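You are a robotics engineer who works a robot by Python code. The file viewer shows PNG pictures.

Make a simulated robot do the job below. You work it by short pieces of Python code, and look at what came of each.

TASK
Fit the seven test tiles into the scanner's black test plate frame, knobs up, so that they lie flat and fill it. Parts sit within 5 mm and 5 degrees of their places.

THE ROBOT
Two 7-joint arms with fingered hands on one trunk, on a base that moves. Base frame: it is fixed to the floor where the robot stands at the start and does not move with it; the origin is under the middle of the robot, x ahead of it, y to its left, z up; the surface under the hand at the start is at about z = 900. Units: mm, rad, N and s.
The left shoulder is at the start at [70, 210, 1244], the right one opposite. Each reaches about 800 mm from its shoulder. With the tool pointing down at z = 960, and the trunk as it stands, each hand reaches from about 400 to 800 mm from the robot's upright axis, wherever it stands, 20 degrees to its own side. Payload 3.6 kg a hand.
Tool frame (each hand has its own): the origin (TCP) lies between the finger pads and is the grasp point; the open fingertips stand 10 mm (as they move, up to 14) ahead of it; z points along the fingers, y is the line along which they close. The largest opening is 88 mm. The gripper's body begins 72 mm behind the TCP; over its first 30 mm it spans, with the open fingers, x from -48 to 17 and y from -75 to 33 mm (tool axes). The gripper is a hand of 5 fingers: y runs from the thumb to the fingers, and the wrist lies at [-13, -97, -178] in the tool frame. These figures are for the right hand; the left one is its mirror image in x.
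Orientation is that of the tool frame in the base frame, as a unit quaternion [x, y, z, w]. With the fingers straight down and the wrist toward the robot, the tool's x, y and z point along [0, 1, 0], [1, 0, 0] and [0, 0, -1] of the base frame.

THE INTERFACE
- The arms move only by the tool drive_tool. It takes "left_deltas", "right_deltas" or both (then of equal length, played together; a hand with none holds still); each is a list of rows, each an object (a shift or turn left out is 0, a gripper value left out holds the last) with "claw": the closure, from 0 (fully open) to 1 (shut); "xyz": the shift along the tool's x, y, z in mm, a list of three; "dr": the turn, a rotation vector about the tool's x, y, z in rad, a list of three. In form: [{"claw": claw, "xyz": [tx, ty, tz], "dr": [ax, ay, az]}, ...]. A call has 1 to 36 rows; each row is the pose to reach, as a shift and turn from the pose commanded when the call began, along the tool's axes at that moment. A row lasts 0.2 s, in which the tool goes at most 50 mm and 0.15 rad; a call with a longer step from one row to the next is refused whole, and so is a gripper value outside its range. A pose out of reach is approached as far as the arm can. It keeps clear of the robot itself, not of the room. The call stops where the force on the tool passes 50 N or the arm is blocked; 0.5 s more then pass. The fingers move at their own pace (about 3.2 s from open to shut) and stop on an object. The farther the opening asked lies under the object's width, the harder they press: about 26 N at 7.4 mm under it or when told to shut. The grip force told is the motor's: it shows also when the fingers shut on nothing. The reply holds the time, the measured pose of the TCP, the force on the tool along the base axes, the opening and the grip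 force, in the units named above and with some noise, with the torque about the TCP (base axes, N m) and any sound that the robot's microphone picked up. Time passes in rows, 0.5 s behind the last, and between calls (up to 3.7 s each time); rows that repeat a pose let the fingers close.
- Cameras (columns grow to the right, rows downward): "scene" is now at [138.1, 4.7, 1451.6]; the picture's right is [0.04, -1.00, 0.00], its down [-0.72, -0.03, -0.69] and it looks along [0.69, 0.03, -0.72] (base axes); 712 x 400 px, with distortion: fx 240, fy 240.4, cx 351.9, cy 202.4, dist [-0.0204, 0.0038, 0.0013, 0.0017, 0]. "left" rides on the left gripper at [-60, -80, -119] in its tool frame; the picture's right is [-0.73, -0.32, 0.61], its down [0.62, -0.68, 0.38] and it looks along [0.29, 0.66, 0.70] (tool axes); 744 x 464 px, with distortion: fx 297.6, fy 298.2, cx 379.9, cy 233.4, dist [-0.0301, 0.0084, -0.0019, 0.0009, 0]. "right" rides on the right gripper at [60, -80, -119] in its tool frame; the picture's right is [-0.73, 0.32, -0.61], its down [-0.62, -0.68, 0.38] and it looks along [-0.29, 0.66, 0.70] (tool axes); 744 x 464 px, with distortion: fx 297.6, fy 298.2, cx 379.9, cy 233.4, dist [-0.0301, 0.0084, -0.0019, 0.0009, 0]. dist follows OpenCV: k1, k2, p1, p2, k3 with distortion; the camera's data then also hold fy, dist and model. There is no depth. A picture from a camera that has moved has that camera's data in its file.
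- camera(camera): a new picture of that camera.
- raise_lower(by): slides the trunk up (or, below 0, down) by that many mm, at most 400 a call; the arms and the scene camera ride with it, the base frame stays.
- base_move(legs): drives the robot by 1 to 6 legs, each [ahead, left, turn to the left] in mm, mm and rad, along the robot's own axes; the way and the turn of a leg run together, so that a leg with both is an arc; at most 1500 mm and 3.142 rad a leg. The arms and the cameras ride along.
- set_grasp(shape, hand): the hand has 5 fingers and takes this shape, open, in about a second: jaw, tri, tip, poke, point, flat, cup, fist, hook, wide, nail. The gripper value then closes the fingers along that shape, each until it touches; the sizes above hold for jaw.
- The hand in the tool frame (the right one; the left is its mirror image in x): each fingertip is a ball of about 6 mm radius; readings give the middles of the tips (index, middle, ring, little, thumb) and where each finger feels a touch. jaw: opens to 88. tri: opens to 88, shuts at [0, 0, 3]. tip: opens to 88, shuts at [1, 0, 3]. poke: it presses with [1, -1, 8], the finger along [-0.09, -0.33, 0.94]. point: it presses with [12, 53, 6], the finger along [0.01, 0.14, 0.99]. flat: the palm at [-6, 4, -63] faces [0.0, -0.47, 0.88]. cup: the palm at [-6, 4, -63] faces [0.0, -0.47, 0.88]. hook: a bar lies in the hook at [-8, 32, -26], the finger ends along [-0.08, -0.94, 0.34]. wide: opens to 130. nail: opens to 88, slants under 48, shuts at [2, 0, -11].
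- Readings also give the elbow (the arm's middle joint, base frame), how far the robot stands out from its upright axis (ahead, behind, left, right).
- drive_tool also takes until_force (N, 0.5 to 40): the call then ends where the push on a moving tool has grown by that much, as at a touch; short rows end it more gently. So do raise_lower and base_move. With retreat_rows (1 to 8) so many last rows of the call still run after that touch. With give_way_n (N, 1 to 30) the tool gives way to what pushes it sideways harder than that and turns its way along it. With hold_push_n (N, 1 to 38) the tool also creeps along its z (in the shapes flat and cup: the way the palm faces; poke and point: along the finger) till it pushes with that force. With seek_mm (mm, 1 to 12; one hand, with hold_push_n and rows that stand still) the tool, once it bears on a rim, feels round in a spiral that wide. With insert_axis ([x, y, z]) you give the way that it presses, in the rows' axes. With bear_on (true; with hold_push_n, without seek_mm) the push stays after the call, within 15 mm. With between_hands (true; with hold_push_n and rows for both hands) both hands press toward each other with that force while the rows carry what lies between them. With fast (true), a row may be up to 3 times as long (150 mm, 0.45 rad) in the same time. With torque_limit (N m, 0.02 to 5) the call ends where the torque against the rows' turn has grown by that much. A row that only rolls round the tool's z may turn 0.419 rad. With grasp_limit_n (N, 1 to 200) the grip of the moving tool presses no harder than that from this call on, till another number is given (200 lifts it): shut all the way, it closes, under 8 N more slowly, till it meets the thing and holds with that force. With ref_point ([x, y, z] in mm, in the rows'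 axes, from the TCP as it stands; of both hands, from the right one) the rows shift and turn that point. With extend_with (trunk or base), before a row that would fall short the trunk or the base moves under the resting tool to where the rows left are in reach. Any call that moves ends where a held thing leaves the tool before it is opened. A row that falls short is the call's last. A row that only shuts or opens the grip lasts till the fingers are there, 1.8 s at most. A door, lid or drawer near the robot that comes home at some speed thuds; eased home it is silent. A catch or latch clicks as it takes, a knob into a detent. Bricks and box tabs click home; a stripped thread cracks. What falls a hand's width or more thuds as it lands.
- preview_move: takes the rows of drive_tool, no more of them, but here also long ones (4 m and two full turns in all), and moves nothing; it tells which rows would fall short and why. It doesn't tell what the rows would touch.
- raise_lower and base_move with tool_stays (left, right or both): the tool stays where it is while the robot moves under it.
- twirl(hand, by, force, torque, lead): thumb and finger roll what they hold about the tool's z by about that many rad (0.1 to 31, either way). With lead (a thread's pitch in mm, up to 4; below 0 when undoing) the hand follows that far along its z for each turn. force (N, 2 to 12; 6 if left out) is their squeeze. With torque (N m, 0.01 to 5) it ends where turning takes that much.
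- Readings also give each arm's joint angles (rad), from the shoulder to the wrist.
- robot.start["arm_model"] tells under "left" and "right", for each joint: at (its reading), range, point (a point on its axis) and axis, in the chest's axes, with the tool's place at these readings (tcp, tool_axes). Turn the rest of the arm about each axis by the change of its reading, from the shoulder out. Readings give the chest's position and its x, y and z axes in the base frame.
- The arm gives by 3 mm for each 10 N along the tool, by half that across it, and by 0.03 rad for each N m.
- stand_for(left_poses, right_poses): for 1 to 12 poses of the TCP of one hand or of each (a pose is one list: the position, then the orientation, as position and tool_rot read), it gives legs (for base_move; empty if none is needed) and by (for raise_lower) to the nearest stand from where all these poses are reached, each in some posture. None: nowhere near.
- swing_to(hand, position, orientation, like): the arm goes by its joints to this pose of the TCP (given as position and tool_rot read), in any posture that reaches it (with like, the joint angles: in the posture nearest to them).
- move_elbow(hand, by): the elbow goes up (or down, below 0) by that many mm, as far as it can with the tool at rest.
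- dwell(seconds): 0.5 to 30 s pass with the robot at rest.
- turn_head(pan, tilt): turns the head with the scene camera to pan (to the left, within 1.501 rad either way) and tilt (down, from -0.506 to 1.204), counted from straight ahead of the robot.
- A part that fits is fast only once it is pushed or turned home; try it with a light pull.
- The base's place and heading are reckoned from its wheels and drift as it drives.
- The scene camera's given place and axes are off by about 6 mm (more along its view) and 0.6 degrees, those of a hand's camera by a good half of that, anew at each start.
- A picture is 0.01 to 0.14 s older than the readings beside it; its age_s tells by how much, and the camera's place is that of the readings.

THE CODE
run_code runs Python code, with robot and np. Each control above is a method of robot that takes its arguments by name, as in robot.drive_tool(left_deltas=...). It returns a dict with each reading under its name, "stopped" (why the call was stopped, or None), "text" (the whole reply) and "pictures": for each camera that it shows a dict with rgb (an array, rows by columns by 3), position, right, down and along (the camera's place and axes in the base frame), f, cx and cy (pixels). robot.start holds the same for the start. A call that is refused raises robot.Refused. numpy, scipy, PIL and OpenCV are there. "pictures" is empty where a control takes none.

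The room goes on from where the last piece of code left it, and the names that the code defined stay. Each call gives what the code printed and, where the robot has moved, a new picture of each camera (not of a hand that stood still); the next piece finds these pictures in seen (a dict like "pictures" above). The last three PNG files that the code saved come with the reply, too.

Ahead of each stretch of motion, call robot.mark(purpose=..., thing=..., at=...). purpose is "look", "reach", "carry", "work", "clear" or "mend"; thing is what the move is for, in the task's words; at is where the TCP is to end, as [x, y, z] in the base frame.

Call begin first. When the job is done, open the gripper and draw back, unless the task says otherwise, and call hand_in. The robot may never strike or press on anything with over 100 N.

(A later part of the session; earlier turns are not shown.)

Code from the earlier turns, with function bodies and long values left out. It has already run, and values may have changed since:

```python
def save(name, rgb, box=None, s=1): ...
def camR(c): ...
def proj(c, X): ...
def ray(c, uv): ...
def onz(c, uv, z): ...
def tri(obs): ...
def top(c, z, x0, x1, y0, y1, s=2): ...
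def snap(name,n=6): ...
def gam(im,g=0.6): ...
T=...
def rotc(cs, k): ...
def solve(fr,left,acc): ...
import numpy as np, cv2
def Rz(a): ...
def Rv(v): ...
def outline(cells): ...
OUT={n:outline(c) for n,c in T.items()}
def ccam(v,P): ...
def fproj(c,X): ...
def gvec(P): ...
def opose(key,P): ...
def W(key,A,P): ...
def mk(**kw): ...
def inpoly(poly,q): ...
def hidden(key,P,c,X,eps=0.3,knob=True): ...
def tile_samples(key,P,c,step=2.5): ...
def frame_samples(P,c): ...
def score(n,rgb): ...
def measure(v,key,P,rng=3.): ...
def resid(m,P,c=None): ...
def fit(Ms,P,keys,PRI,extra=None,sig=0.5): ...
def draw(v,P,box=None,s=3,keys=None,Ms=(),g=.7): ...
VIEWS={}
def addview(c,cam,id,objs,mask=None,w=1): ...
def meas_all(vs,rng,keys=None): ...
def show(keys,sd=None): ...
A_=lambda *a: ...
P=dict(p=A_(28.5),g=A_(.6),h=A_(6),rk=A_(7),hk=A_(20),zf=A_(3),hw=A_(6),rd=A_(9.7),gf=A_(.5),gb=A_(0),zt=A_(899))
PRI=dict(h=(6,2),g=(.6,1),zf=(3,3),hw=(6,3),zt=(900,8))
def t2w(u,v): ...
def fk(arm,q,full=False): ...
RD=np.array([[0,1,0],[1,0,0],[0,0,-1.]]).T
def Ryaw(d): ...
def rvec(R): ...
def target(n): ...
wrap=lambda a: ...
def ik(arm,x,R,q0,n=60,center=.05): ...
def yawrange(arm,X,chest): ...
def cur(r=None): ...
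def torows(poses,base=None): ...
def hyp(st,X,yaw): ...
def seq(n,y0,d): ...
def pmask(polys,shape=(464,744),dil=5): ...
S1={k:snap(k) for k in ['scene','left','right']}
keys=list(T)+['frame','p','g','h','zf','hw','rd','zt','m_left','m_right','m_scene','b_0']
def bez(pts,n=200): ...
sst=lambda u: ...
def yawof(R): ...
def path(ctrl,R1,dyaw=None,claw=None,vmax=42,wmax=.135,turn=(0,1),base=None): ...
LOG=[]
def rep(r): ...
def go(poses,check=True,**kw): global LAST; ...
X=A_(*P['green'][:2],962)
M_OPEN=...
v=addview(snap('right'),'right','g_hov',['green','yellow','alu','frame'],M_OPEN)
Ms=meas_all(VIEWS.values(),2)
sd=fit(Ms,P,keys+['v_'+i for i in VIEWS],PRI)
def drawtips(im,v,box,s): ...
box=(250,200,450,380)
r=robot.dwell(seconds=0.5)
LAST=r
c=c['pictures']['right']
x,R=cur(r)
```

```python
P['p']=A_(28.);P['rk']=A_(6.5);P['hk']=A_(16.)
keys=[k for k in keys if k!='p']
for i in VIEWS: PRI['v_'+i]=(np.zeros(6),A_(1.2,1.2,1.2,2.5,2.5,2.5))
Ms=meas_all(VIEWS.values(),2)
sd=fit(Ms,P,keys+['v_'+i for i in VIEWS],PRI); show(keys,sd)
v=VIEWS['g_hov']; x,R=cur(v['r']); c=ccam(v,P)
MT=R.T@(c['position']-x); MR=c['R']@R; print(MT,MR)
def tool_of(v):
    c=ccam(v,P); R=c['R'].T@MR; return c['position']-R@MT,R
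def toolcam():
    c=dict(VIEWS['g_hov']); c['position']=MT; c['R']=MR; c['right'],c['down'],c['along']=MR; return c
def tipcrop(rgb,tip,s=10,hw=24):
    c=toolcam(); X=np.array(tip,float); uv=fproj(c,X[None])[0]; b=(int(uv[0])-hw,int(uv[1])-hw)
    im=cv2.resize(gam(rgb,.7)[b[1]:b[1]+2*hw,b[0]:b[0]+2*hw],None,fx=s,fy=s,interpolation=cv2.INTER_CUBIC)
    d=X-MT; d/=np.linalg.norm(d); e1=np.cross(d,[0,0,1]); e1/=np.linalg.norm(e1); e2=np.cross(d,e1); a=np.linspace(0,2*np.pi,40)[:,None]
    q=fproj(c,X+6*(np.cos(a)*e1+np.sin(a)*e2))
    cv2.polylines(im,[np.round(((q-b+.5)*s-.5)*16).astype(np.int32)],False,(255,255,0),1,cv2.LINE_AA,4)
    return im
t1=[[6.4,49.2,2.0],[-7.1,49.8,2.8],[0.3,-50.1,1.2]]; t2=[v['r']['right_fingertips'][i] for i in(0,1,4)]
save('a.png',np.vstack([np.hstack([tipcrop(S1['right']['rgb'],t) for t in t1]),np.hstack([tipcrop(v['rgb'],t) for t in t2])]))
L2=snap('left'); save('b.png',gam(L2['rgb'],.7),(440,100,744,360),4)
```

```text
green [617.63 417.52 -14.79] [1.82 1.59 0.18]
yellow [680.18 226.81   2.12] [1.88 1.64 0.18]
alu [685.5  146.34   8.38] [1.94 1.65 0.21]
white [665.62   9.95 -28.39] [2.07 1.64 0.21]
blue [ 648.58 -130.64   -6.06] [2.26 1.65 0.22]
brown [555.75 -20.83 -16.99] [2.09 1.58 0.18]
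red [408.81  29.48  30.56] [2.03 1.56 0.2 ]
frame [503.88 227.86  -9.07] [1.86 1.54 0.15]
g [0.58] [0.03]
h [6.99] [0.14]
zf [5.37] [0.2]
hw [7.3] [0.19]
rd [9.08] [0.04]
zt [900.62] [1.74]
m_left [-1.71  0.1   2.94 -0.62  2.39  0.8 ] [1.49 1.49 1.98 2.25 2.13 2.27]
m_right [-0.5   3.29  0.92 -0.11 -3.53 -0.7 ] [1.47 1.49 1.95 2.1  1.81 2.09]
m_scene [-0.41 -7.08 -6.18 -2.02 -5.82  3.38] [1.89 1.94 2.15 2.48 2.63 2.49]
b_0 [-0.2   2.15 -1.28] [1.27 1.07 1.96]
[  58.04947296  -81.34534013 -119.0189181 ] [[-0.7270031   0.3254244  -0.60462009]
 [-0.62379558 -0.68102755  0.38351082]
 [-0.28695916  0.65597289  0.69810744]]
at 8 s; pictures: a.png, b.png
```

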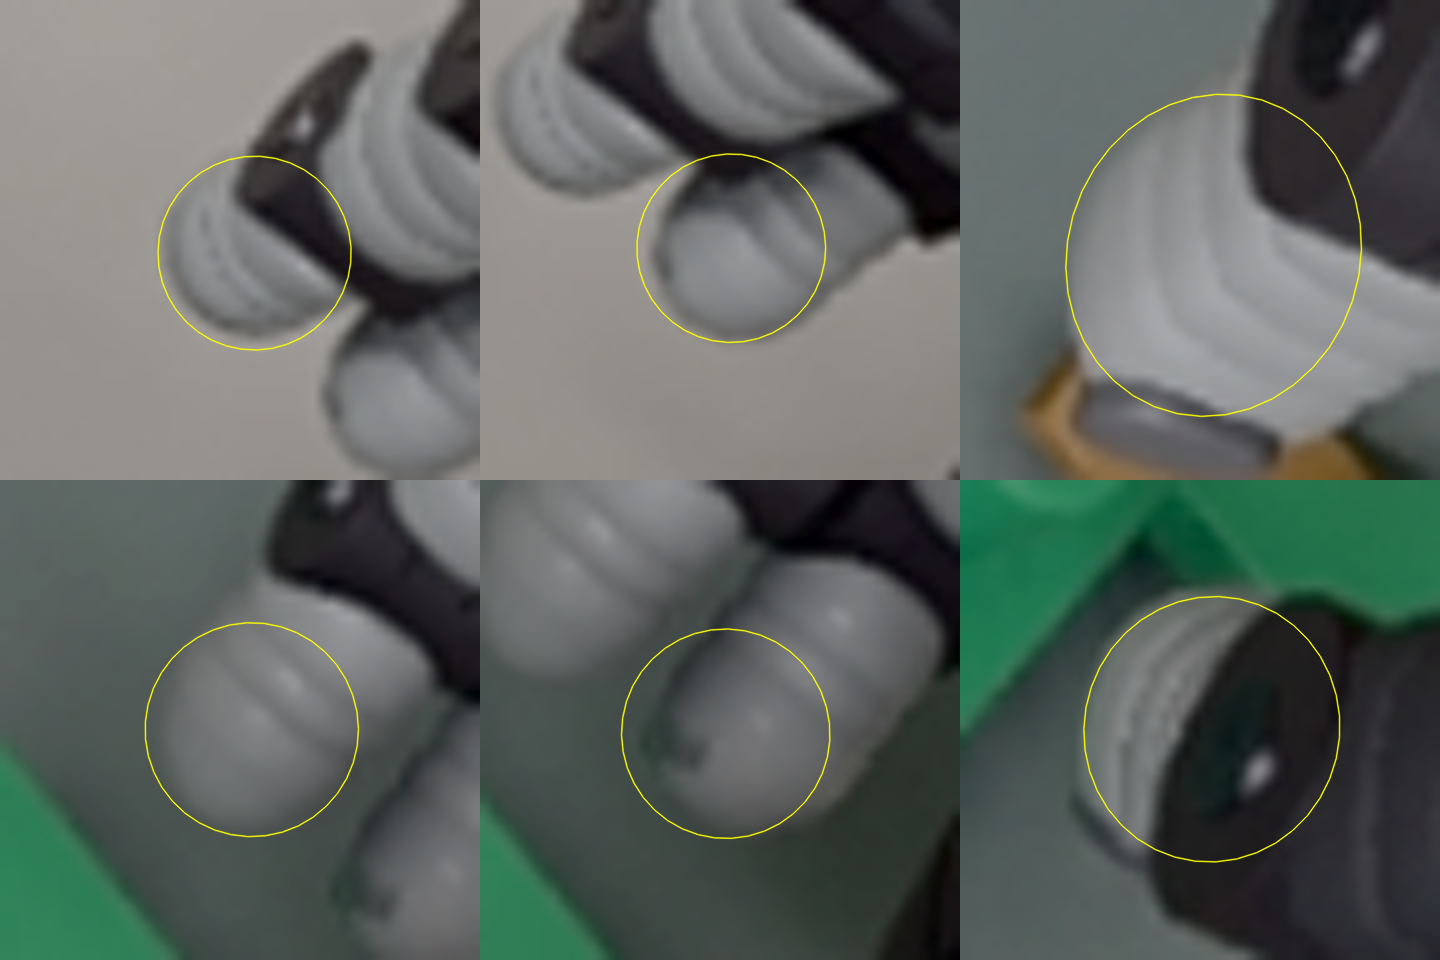

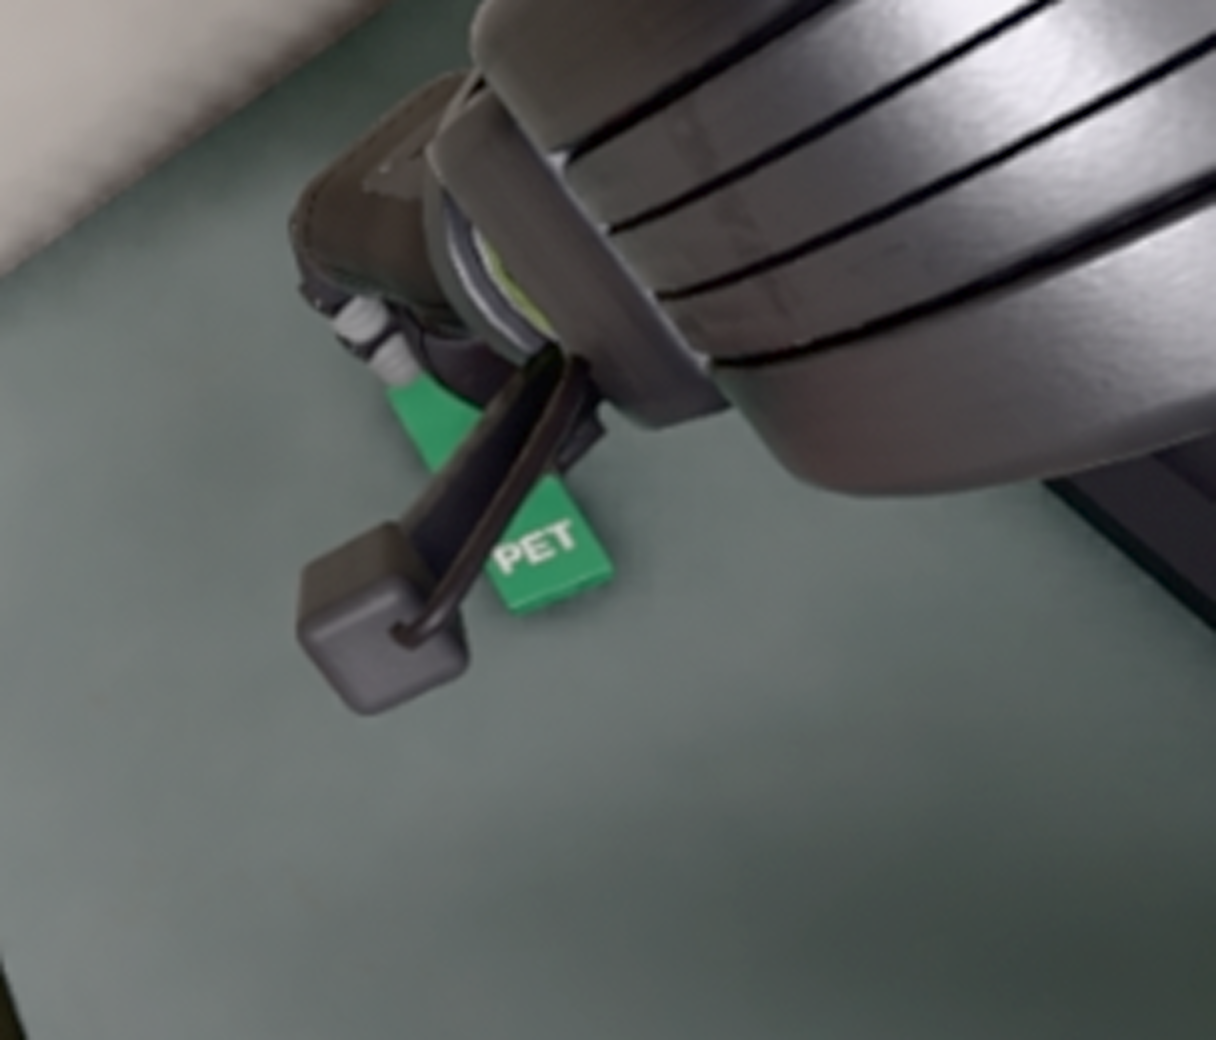

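```python
X=A_(*P['green'][:2],P['zt'][0]+7+11.5)
robot.mark(purpose='reach',thing='green PET test tile',at=list(X))
r=go(path([X+[0,0,32],X+[0,0,20],X],Ryaw(0),claw=.72,vmax=12),until_force=5)
v=addview(snap('right'),'right','g_down',['green','frame'],M_OPEN); v['r']=LAST
box=(240,200,460,400)
save('a.png',draw(v,P,box,6))
```

```text
t 10.3 stop None pos [617.3 418.4 919.2] yaw 0.16 lean [-0.08  0.08] F [-0.5, -0.3, -0.4] Tq [-0.03, -0.01, -0.03] w 23.9 gf 0.0
  tips [[8.5, 18.6, 3.9], [-6.8, 18.9, 2.9], [-20.6, -6.3, -46.6], [-31.0, -7.8, -52.0], [0.7, -19.2, 3.2]] q [1.274, -0.255, -1.667, 0.967, 0.693, -1.234, 1.421] elbow [400.2, 142.5, 1155.6]
   {"right joints allow a turn about the tool's z of": [0.175, -1.571]}
  miss [-0.33  0.88  0.08] [0.08 0.08 0.16] rows 6
at 10 s; pictures: scene, right, a.png
```

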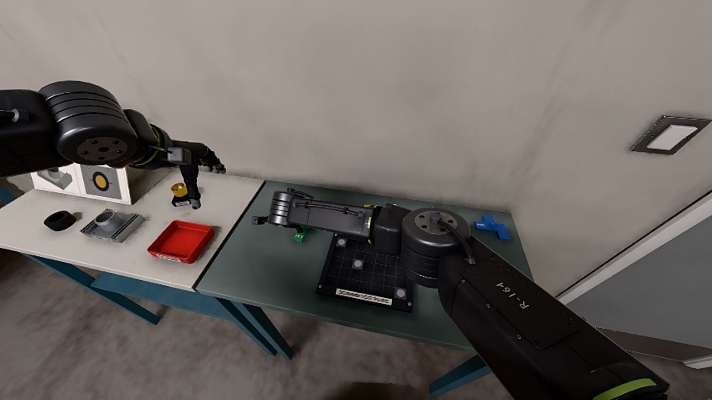

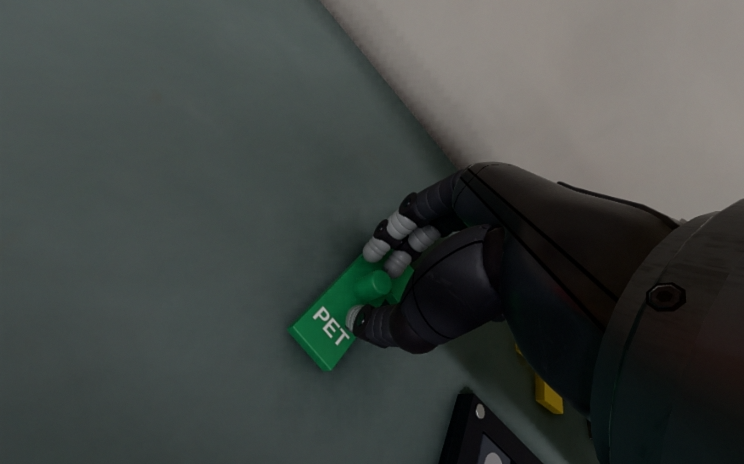

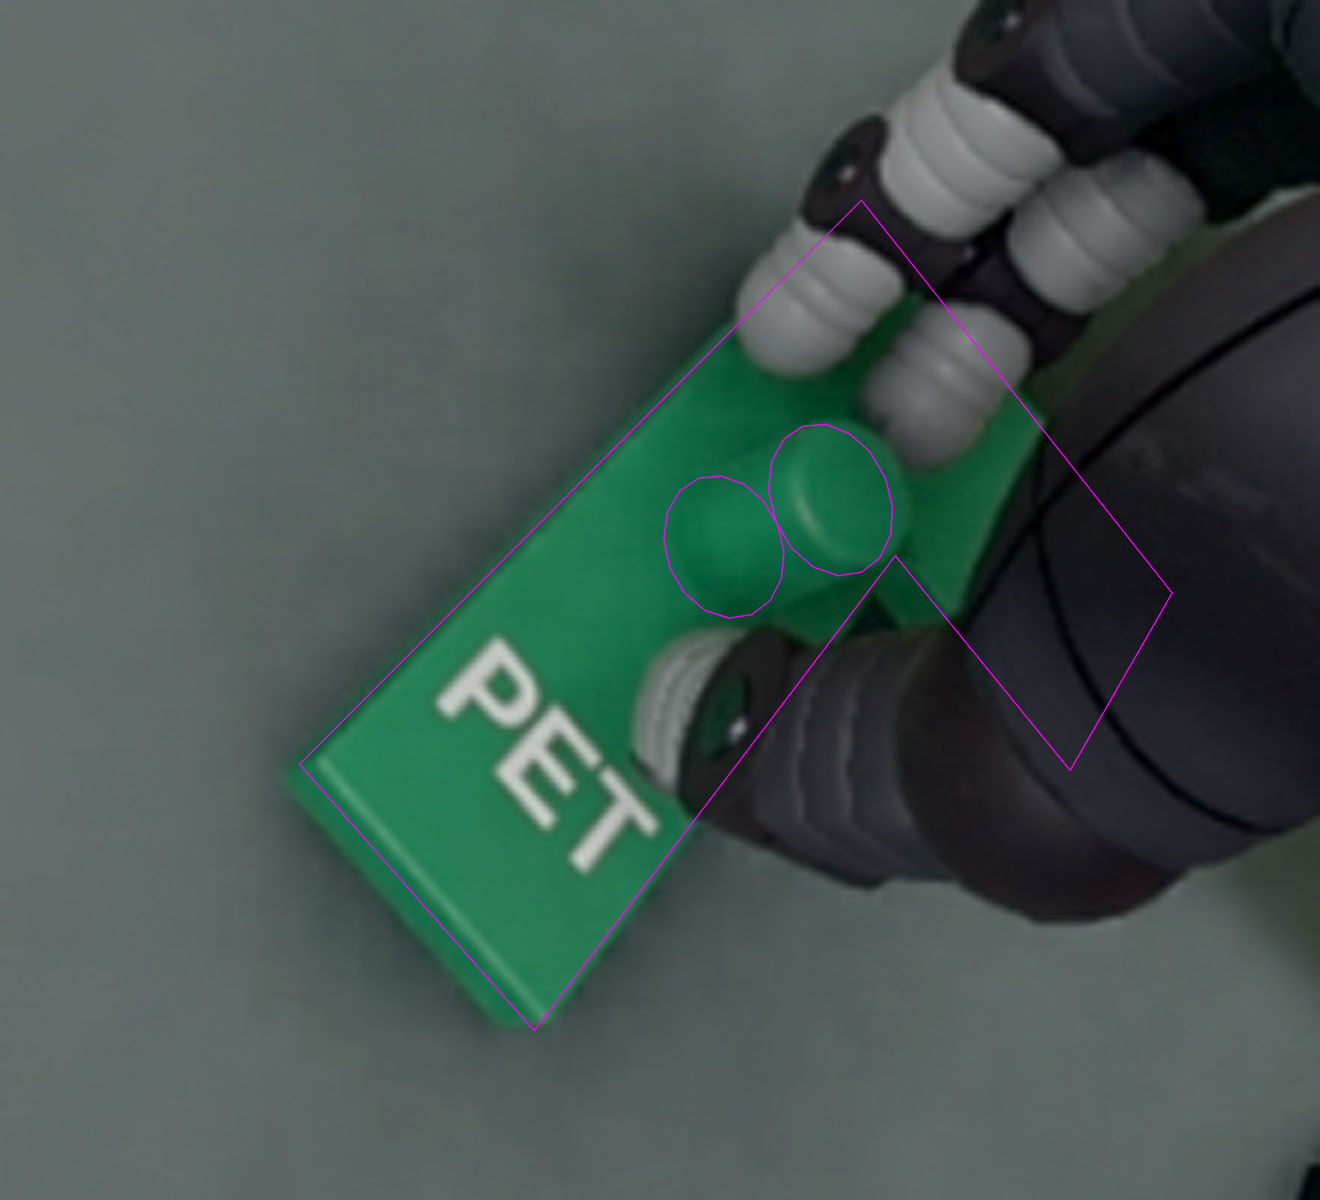

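```python
P['rk']=A_(7.)
def fitview(v,keys=None,rgs=(5,3,2),pri=(2,2,2,3,3,3)):
    k='v_'+v['id']
    for rg in rgs:
        Ms=meas_all([v],rg,keys); sd=fit(Ms,P,[k],{k:(np.zeros(6),A_(*pri))},sig=max(.5,rg/4))
    x,R=tool_of(v)
    print(v['id'],np.round(P[k],2),'sd',np.round(sd[k],2),[(m['key'],len(m['uv']),round(float(np.sqrt(np.mean(resid(m,P)**2))),2)) for m in Ms])
    print('  tool by vision',np.round(x,2),'yaw',round(yawof(R),2),'lean',np.round(np.degrees(R[:2,2]),2),'minus reading',np.round(x-cur(v['r'])[0],2))
    return Ms
Ms=fitview(v); x,R=tool_of(v); k=R.T@(opose('green',P)[1]-x); print('knob base in tool',k)
if np.hypot(k[0],k[1])<2 and 16<k[2]<20.5:
    robot.mark(purpose='reach',thing='green PET test tile',at=list(cur()[0]))
    r=go([(*cur(),1.0)],check=False,grasp_limit_n=12)
    v=addview(snap('right'),'right','g_grip',['green','frame'],M_OPEN); v['r']=LAST; P['v_g_grip']=P['v_g_down'].copy()
save('a.png',draw(v,P,box,6,Ms=Ms))
```

```text
g_down [-0.62 -0.68 -1.79 -0.2  -0.36  2.81] sd [0.5  0.38 0.43 2.62 2.69 1.67] [('green', 39, 0.44), ('frame', 6, 0.13)]
  tool by vision [617.35 418.41 919.58] yaw 0.04 lean [-0.1   0.08] minus reading [0.05 0.01 0.38]
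knob base in tool [-0.92088553  0.31624974 18.95216737]
t 12.2 stop None pos [617.4 418.4 919.2] yaw 0.16 lean [-0.08  0.08] F [0.3, 0.7, 0.2] Tq [0.02, -0.03, 0.01] w 3.8 gf 12.2
  tips [[8.1, 5.3, 2.9], [-8.2, 9.7, 2.6], [-21.1, -5.6, -51.2], [-30.2, -5.6, -56.7], [-1.0, -7.5, 2.9]] q [1.274, -0.255, -1.667, 0.967, 0.693, -1.234, 1.421] elbow [400.2, 142.5, 1155.6]
   {'left_mean force': [-0.02, 0.01, -0.18], 'right_mean force': [-0.15, -0.07, 0.3], 'right_touch': [[4.9, 4.5, 2.7], [-5.5, 7.5, 4.3], None, None, [-0.8, -4.6, 2.3]], "right joints allow a turn about the tool's z of": [0.175, -1.571]}
  miss [0.1 0.  0. ] [0. 0. 0.] rows 1
at 12 s; pictures: scene, right, a.png
```

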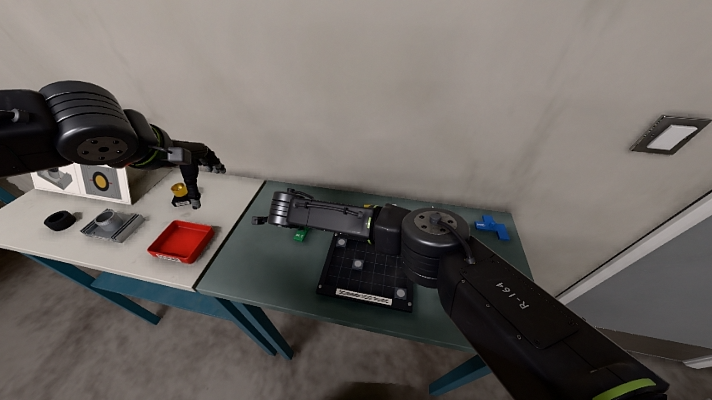

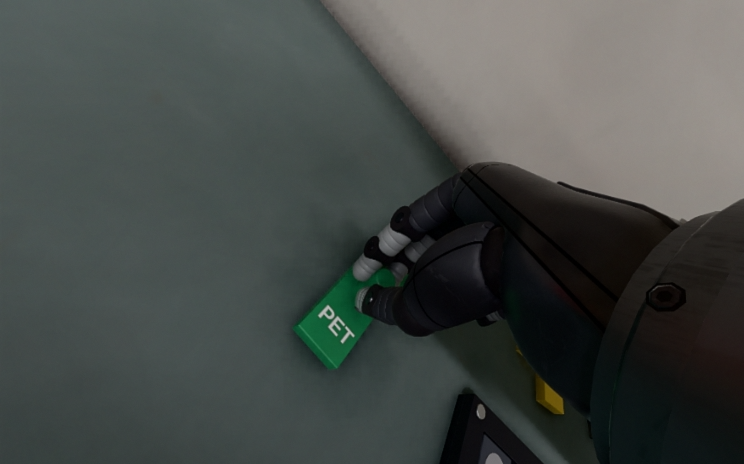

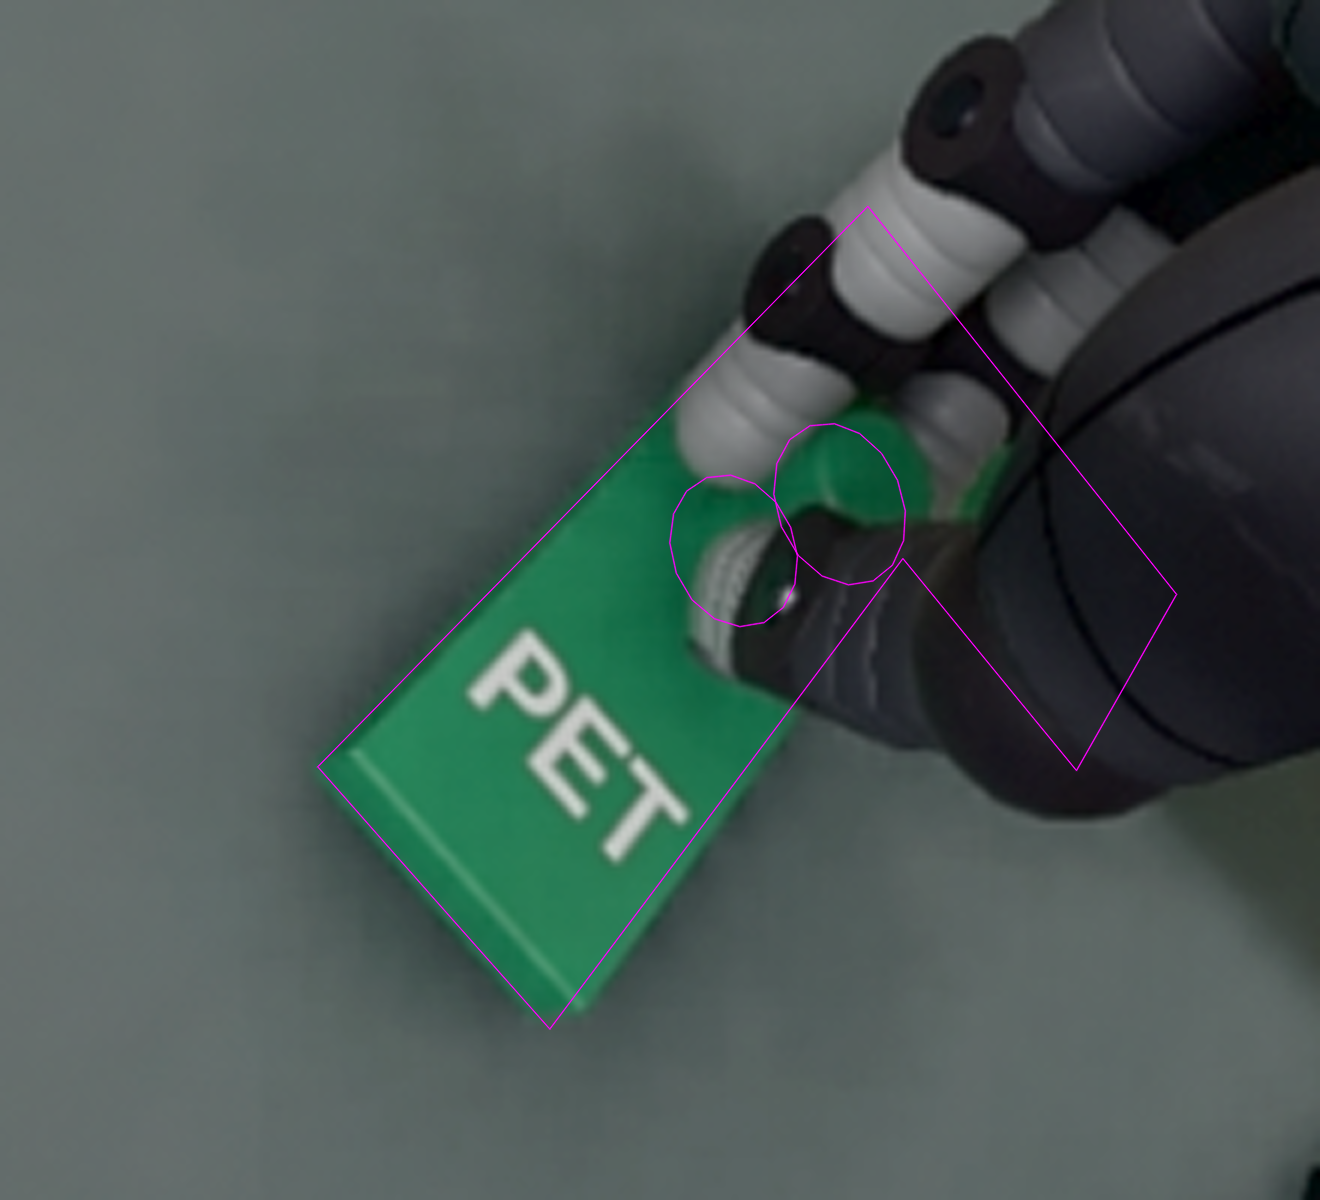

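```python
M_SHUT=pmask([[(353,270),(356,262),(364,252),(365,242),(375,235),(388,224),(392,212),(404,205),(470,160),(744,190),(744,464),(592,464),(590,420),(540,375),(505,318),(480,328),(470,322),(445,330),(425,337),(405,334),(394,325),(380,321),(358,312),(354,298),(360,290),(376,284),(378,270),(364,282),(356,279)]],dil=3)
def circum(r):
    a,b,c=[np.array(r['right_fingertips'][i],float) for i in(0,1,4)]
    q=np.linalg.solve(2*np.array([(b-a)[:2],(c-a)[:2]]),[b[:2]@b[:2]-a[:2]@a[:2],c[:2]@c[:2]-a[:2]@a[:2]])
    return np.r_[q,(a[2]+b[2]+c[2])/3],np.linalg.norm(q-a[:2])
def rect(v,key,P,z=None,s=4,ext=72):
    R,t=opose(key,P); g=(ext-np.arange(2*ext*s)/s); X,Y=np.meshgrid(g,g,indexing='ij')
    L=np.stack([X,Y,np.full_like(X,P['h'][0] if z is None else z)],-1).reshape(-1,3)
    uv=fproj(ccam(v,P),L@R.T+t).reshape(X.shape+(2,)).astype(np.float32)
    im=cv2.remap(v['rgb'].astype(np.float32),uv[...,0],uv[...,1],cv2.INTER_CUBIC)
    ok=cv2.remap((~v['mask']).astype(np.uint8),uv[...,0],uv[...,1],cv2.INTER_NEAREST)>0
    return im,ok,L.reshape(X.shape+(3,))
def texmatch(v0,k0,v1,k1,P,s=4,hw=14,sr=8):
    # match patches of the printed label between two views -> local points, pixels in v1
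    a,oa,L=rect(v0,k0,P); b,ob,_=rect(v1,k1,P); n=k0.split('_')[0]; V,O=OUT[n]
    Lf=L.reshape(-1,3); ins=inpoly(V*28+O*2.5,Lf)
    for v,k in((v0,k0),(v1,k1)):
        R,t=opose(k,P); i=np.where(ins)[0]; ins[i]&=~hidden(k,P,ccam(v,P),Lf[i]@R.T+t)
    ok=ins.reshape(oa.shape)&oa&ob
    f=lambda im:(lambda g:g-cv2.GaussianBlur(g,(0,0),5))(np.log(np.maximum(im.mean(2),0)+10))
    a,b=f(a),f(b); ok=cv2.erode(ok.astype(np.uint8),np.ones((2*hw+1,2*hw+1),np.uint8))
    pts=cv2.goodFeaturesToTrack(a,30,.15,8,mask=ok,blockSize=15); out=[]
    if pts is None: return np.zeros((0,3)),np.zeros((0,2))
    R,t=opose(k1,P); c=ccam(v1,P)
    for x,y in pts[:,0].astype(int):
        pa=a[y-hw:y+hw+1,x-hw:x+hw+1]
        if pa.std()<.03: continue
        m=cv2.matchTemplate(b[y-hw-sr:y+hw+sr+1,x-hw-sr:x+hw+sr+1],pa,cv2.TM_CCOEFF_NORMED); j,i=np.unravel_index(m.argmax(),m.shape)
        if m.max()<.85 or min(i,j)<1 or max(i,j)>2*sr-1: continue
        gx=(m[j,i+1]-m[j,i-1])/2; gy=(m[j+1,i]-m[j-1,i])/2; hxy=(m[j+1,i+1]+m[j-1,i-1]-m[j+1,i-1]-m[j-1,i+1])/4
        d=-np.linalg.solve([[m[j,i+1]+m[j,i-1]-2*m[j,i],hxy],[hxy,m[j+1,i]+m[j-1,i]-2*m[j,i]]],[gx,gy])+[i-sr,j-sr]
        out.append((L[y,x],fproj(c,((L[y,x]-[d[1]/s,d[0]/s,0])@R.T+t)[None])[0]))
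    return np.array([o[0] for o in out]).reshape(-1,3),np.array([o[1] for o in out]).reshape(-1,2)
def to6(R,t):
    z=R[:,2]; ax=np.cross([0,0,1],z); s=np.linalg.norm(ax); w=ax*(np.arcsin(s)/s if s>1e-9 else 1); M=Rv(w).T@R
    return A_(t[0],t[1],np.degrees(np.arctan2(M[1,0],M[0,0])),t[2],*np.degrees(w[:2]))
KOFF=np.zeros(2)
def fitheld(v,n,ref,init,sdp=(3,3,5,1.5,2,2),ksd=.5,rgs=(6,3,2,2),verbose=True):
    k=n+'_h'; P[k]=np.array(init,float); v['objs']=[q for q in v['objs'] if q.split('_')[0]!=n]+[k]
    x,R=tool_of(v); c=ccam(v,P); kc,kr=circum(v['r'])
    for rg in rgs:
        Ms=meas_all([v],rg,[k]); L,uv=texmatch(ref,n,v,k,P) if rg<=3 else (np.zeros((0,3)),np.zeros((0,2)))
        def knob(Q):
            Rk,t=opose(k,Q); o=R.T@(t-x); a=R.T@Rk[:,2]; return (o+a*(kc[2]-o[2])/a[2])[:2]-kc[:2]
        def tex(Q):
            Rk,t=opose(k,Q); return (fproj(c,L@Rk.T+t)-uv).ravel()
        def ex(Q):
            e=tex(Q)/.15; return np.r_[np.sign(e)*np.sqrt(np.log1p(e*e)),(knob(Q)-KOFF)/ksd]
        sd=fit(Ms,P,[k],{k:(np.array(init,float),A_(*sdp))},ex,sig=max(.5,rg/4))
    Rk,t=opose(k,P)
    if verbose:
        print(k,np.round(P[k],2),'sd',np.round(sd[k],2),'edges',len(Ms[0]['uv']),np.round(np.sqrt(np.mean(resid(Ms[0],P)**2)),2),'tex',len(L),np.round(tex(P).std(),3) if len(L) else '')
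        print('  in tool',np.round(R.T@(t-x),2),'knob minus tips',np.round(knob(P),2),'tips',np.round(kc,1),round(kr,1))
    return (R.T@Rk,R.T@(t-x)),Ms
v=VIEWS['g_grip']; v['mask']=M_SHUT
for ksd in(5,.5):
    HELD,Ms=fitheld(v,'green',VIEWS['g_down'],to6(*opose('green',P)),ksd=ksd)
HELD,Ms=fitheld(v,'green',VIEWS['g_hov'],to6(*opose('green',P)),ksd=.5)
box=(280,230,420,380); save('a.png',draw(v,P,box,8,Ms=Ms)); save('b.png',gam(v['rgb'],.7),box,8)
```

```text
green_h [619.63 416.13 -14.09 900.16   1.6    0.93] sd [0.27 0.22 0.32 0.73 0.62 1.21] edges 38 0.43 tex 3 0.054
  in tool [-2.3   2.3  19.38] knob minus tips [-1.33  0.12] tips [-1.4  2.4  2.8] 9.9
green_h [619.6  416.32 -13.84 900.75   1.21   0.46] sd [0.27 0.19 0.31 0.63 0.63 1.16] edges 38 0.46 tex 3 0.048
  in tool [-2.11  2.27 18.79] knob minus tips [-1.01 -0.05] tips [-1.4  2.4  2.8] 9.9
green_h [619.31 416.45 -14.3  901.32   0.29   1.27] sd [0.24 0.18 0.25 0.51 0.48 0.9 ] edges 38 0.62 tex 11 0.044
  in tool [-1.98  1.98 18.22] knob minus tips [-0.62 -0.13] tips [-1.4  2.4  2.8] 9.9
at 12 s; pictures: a.png, b.png
```

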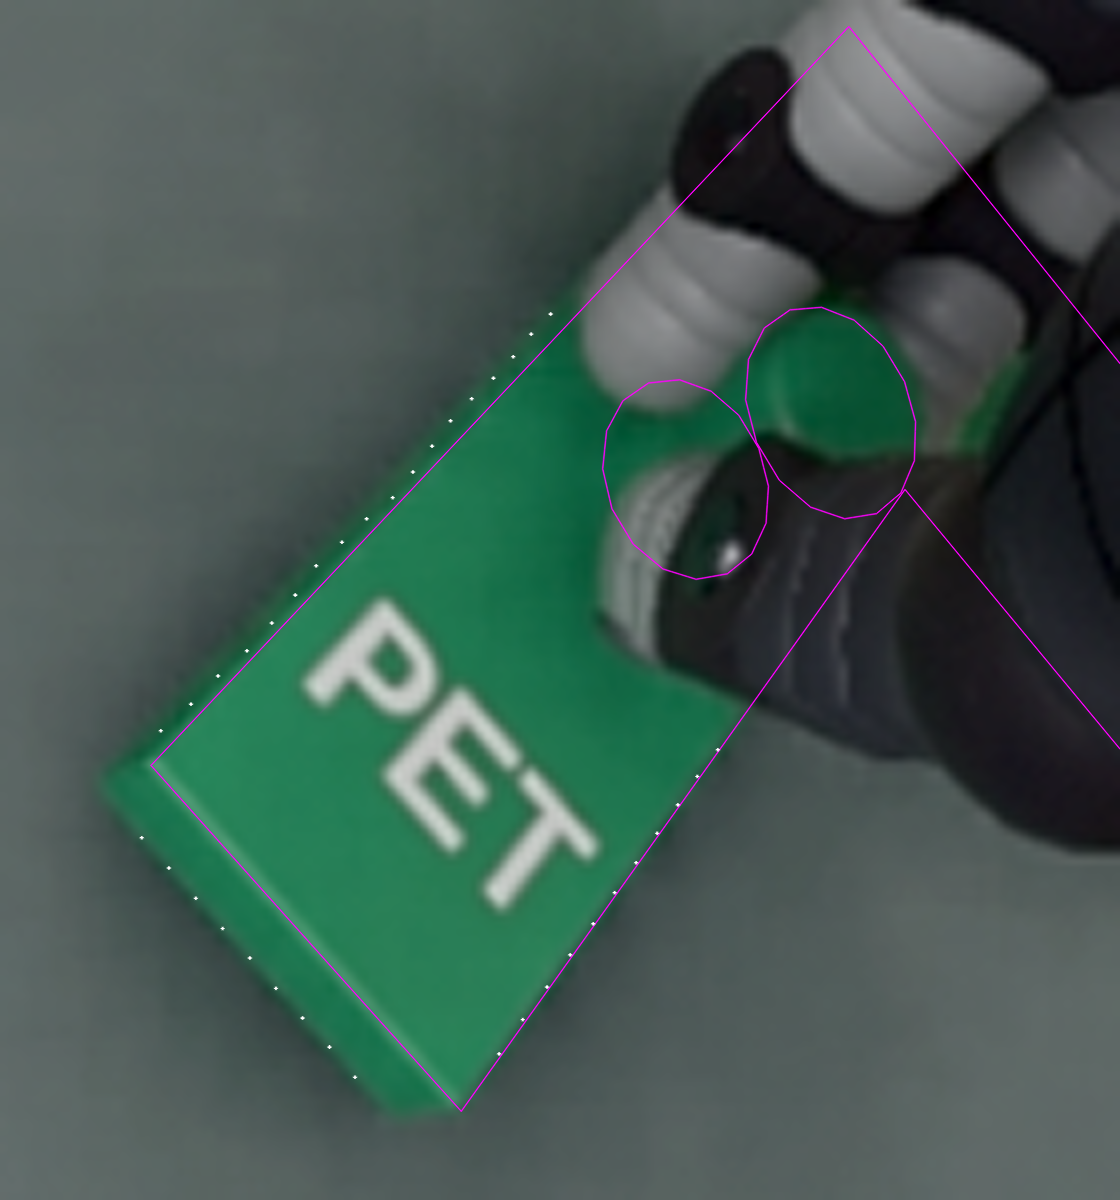

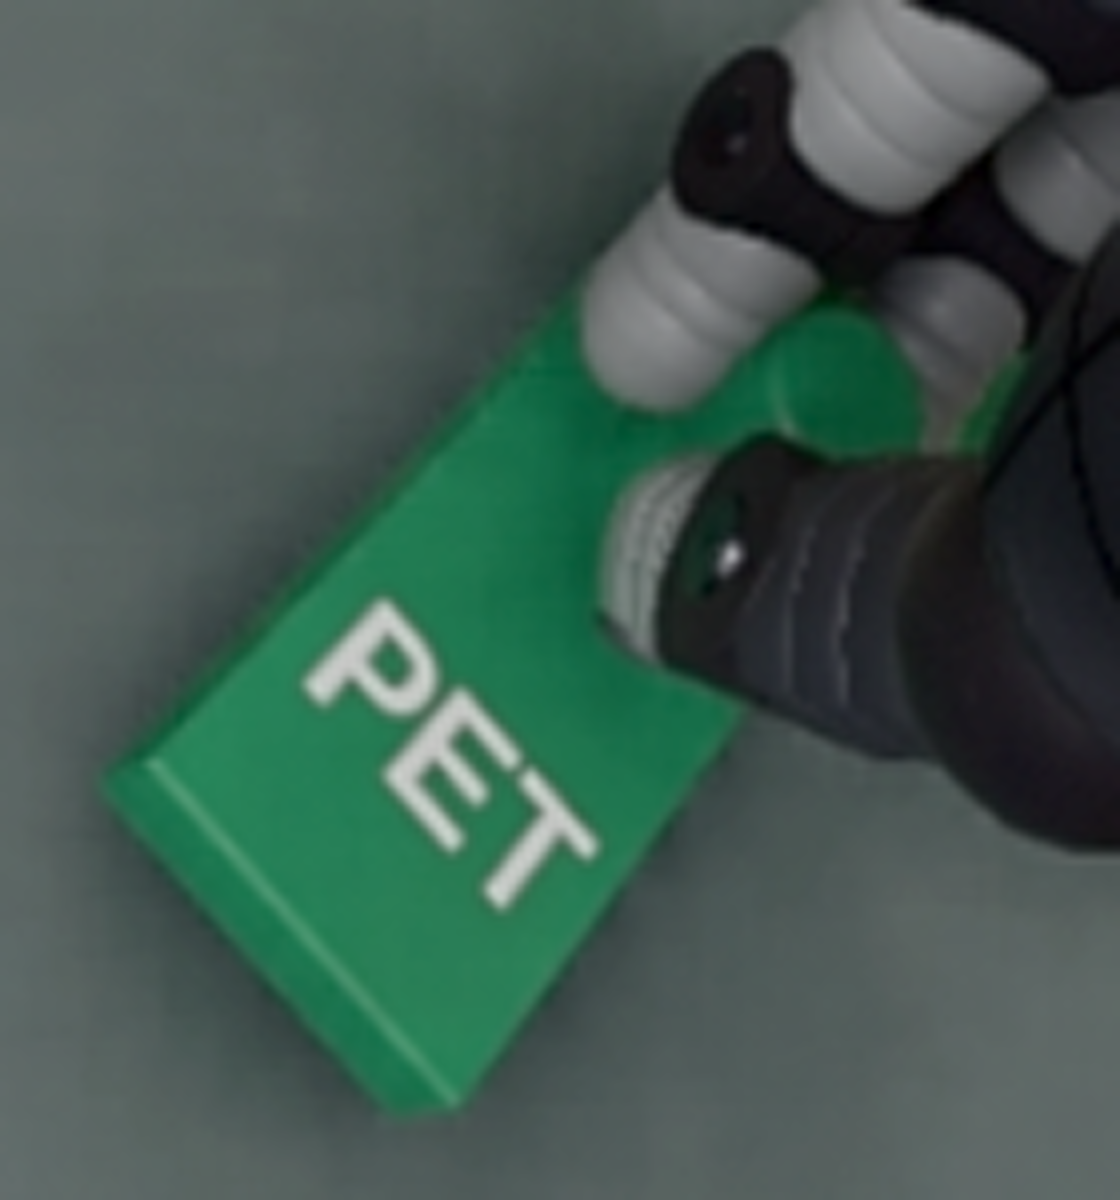

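```python
def profile_pts(Ms):
    out=[]
    for m in Ms:
        n=m['key'].split('_')[0]
        if n=='frame': continue
        c=ccam(m['v'],P); R,t=opose(m['key'],P); o=R.T@(c['position']-t); d=ray(c,m['uv'])@R
        q=o+d*((3.5-o[2])/d[:,2])[:,None]; L0=m['A'][:,:2,0]*28; G=m['A'][:,:2,1]
        for i in range(len(q)):
            j=np.argmax(np.abs(np.abs((L0[i]/28)%1)-.5)<1e-9); nn=np.zeros(2); nn[j]=-np.sign(G[i,j])
            out.append((d[i,:2]@nn/d[i,2],(q[i,:2]-L0[i])@nn,n,m['v']['id']))
    return out
COL=dict(green=(0,160,60),yellow=(220,200,0),blue=(0,80,255),red=(255,0,0),brown=(150,90,20),alu=(160,140,200),white=(90,90,90))
def plotprof(pts,name):
    im=np.full((900,1200,3),255,np.uint8); f=lambda s,d:(int(600+s*400),int(600-d*150))
    for d in np.arange(-2,4,.5): cv2.line(im,f(-2,d),f(2,d),(200,200,200) if d else (0,0,0)); cv2.putText(im,str(d),f(-1.48,d),0,.5,(0,0,0))
    for s in np.arange(-1.5,1.5,.25): cv2.line(im,f(s,-2),f(s,4),(200,200,200) if s else (0,0,0)); cv2.putText(im,str(s),f(s,-1.9),0,.5,(0,0,0))
    for s,d,n,i in pts: cv2.circle(im,f(s,d),2 if i[-1] in '01' else 4,COL[n],-1)
    save(name,im)
Ms=meas_all([VIEWS[i] for i in['left0','left1','right0','right1','g_hov','g_down']],3)
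plotprof(profile_pts(Ms),'a.png')
```

```text
at 12 s; pictures: a.png
```

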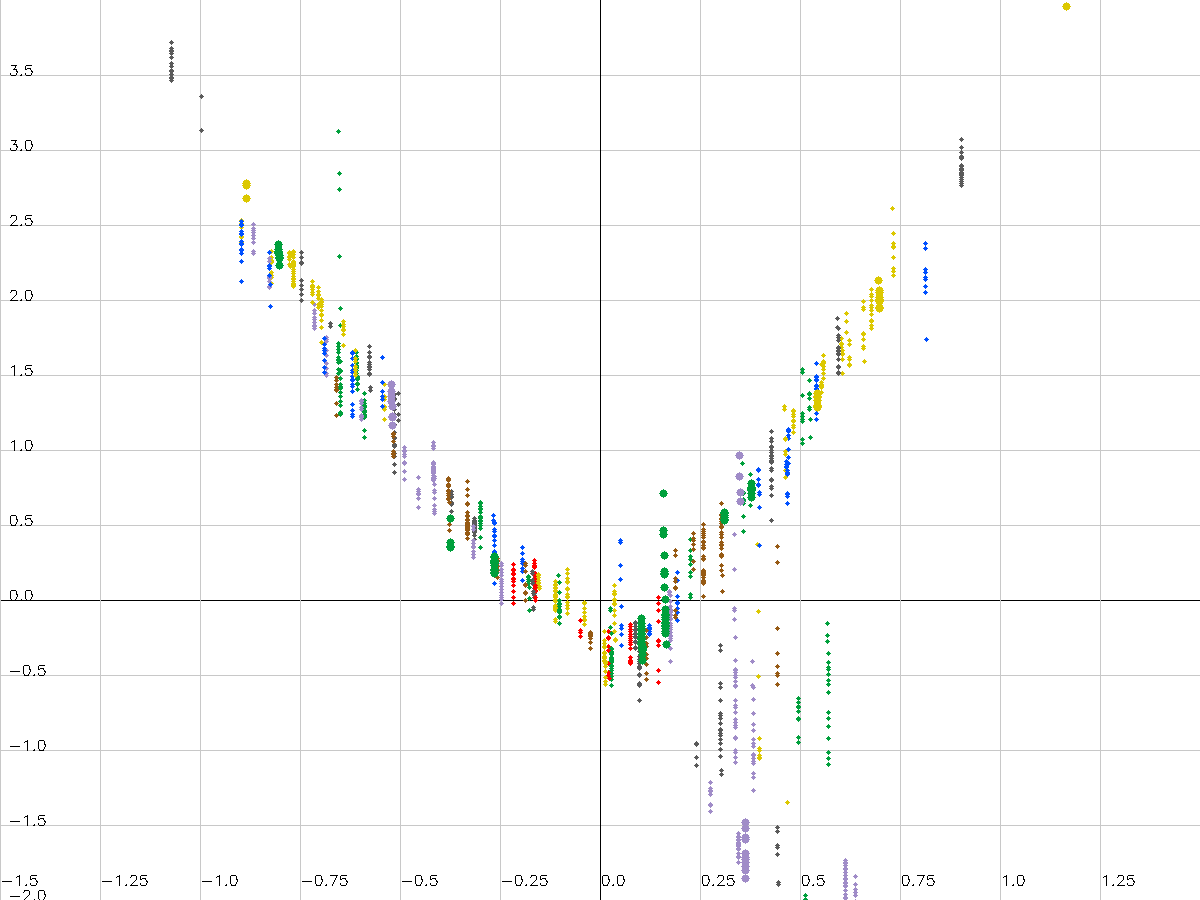

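```python
def goal_tool(n,held,dz,off=(0,0,0),level=0.):
    # tool pose that puts the held tile dz above its seat
    tg=target(n); Rf=opose('frame',P)[0]; Rh,th=held
    t=A_(tg[0],tg[1],P['zt'][0]+P['zf'][0]+dz)+Rf@[off[0],off[1],0]
    Rfull=Rz(np.radians(tg[2]+off[2]))@Rh.T; R0=Ryaw(yawof(Rfull)); R=R0@Rv(level*rvec(R0.T@Rfull))
    return t-R@th,R
X,R=goal_tool('green',HELD,13); x0=cur()[0]; print(X,yawof(R))
robot.mark(purpose='carry',thing='green PET test tile',at=list(X-[0,0,13]))
r=go(path([x0+[0,0,35],x0+[0,0,55],X+[0,0,35],X+[0,0,20],X],R,vmax=28))
v=addview(snap('right',8),'right','g_over',['frame','yellow','alu'],M_SHUT); v['r']=LAST
def heldinit(v,held):
    x,R=tool_of(v); return to6(R@held[0],x+R@held[1])
P['green_h']=heldinit(v,HELD); v['objs'].append('green_h')
box=(200,180,620,464); save('a.png',draw(v,P,box,4,g=.5))
```

```text
[538.20532499 280.54151562 937.20851459] 5.273512664467312
t 14.8 stop None pos [539.8 280.1 938. ] yaw 4.78 lean [0.08 0.08] F [1.3, 0.2, -0.2] Tq [0.0, 0.01, 0.0] w 4.4 gf 11.5
  tips [[6.7, 5.0, 3.1], [-8.2, 9.7, 2.6], [-20.7, -4.2, -55.3], [-31.8, -4.6, -59.5], [-1.0, -7.5, 2.9]] q [1.583, 0.234, -1.997, 1.855, 0.761, -1.237, 1.815] elbow [428.7, -9.8, 1236.7]
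   {'right_touch': [[3.5, 3.9, 3.0], [-5.0, 7.9, 4.3], None, None, [-1.2, -3.7, 2.7]], "right joints allow a turn about the tool's z of": [1.396, -1.047]}
  miss [ 1.59 -0.44  0.79] [ 0.08 -0.08 -0.49] rows 10
at 15 s; pictures: scene, right, a.png
```

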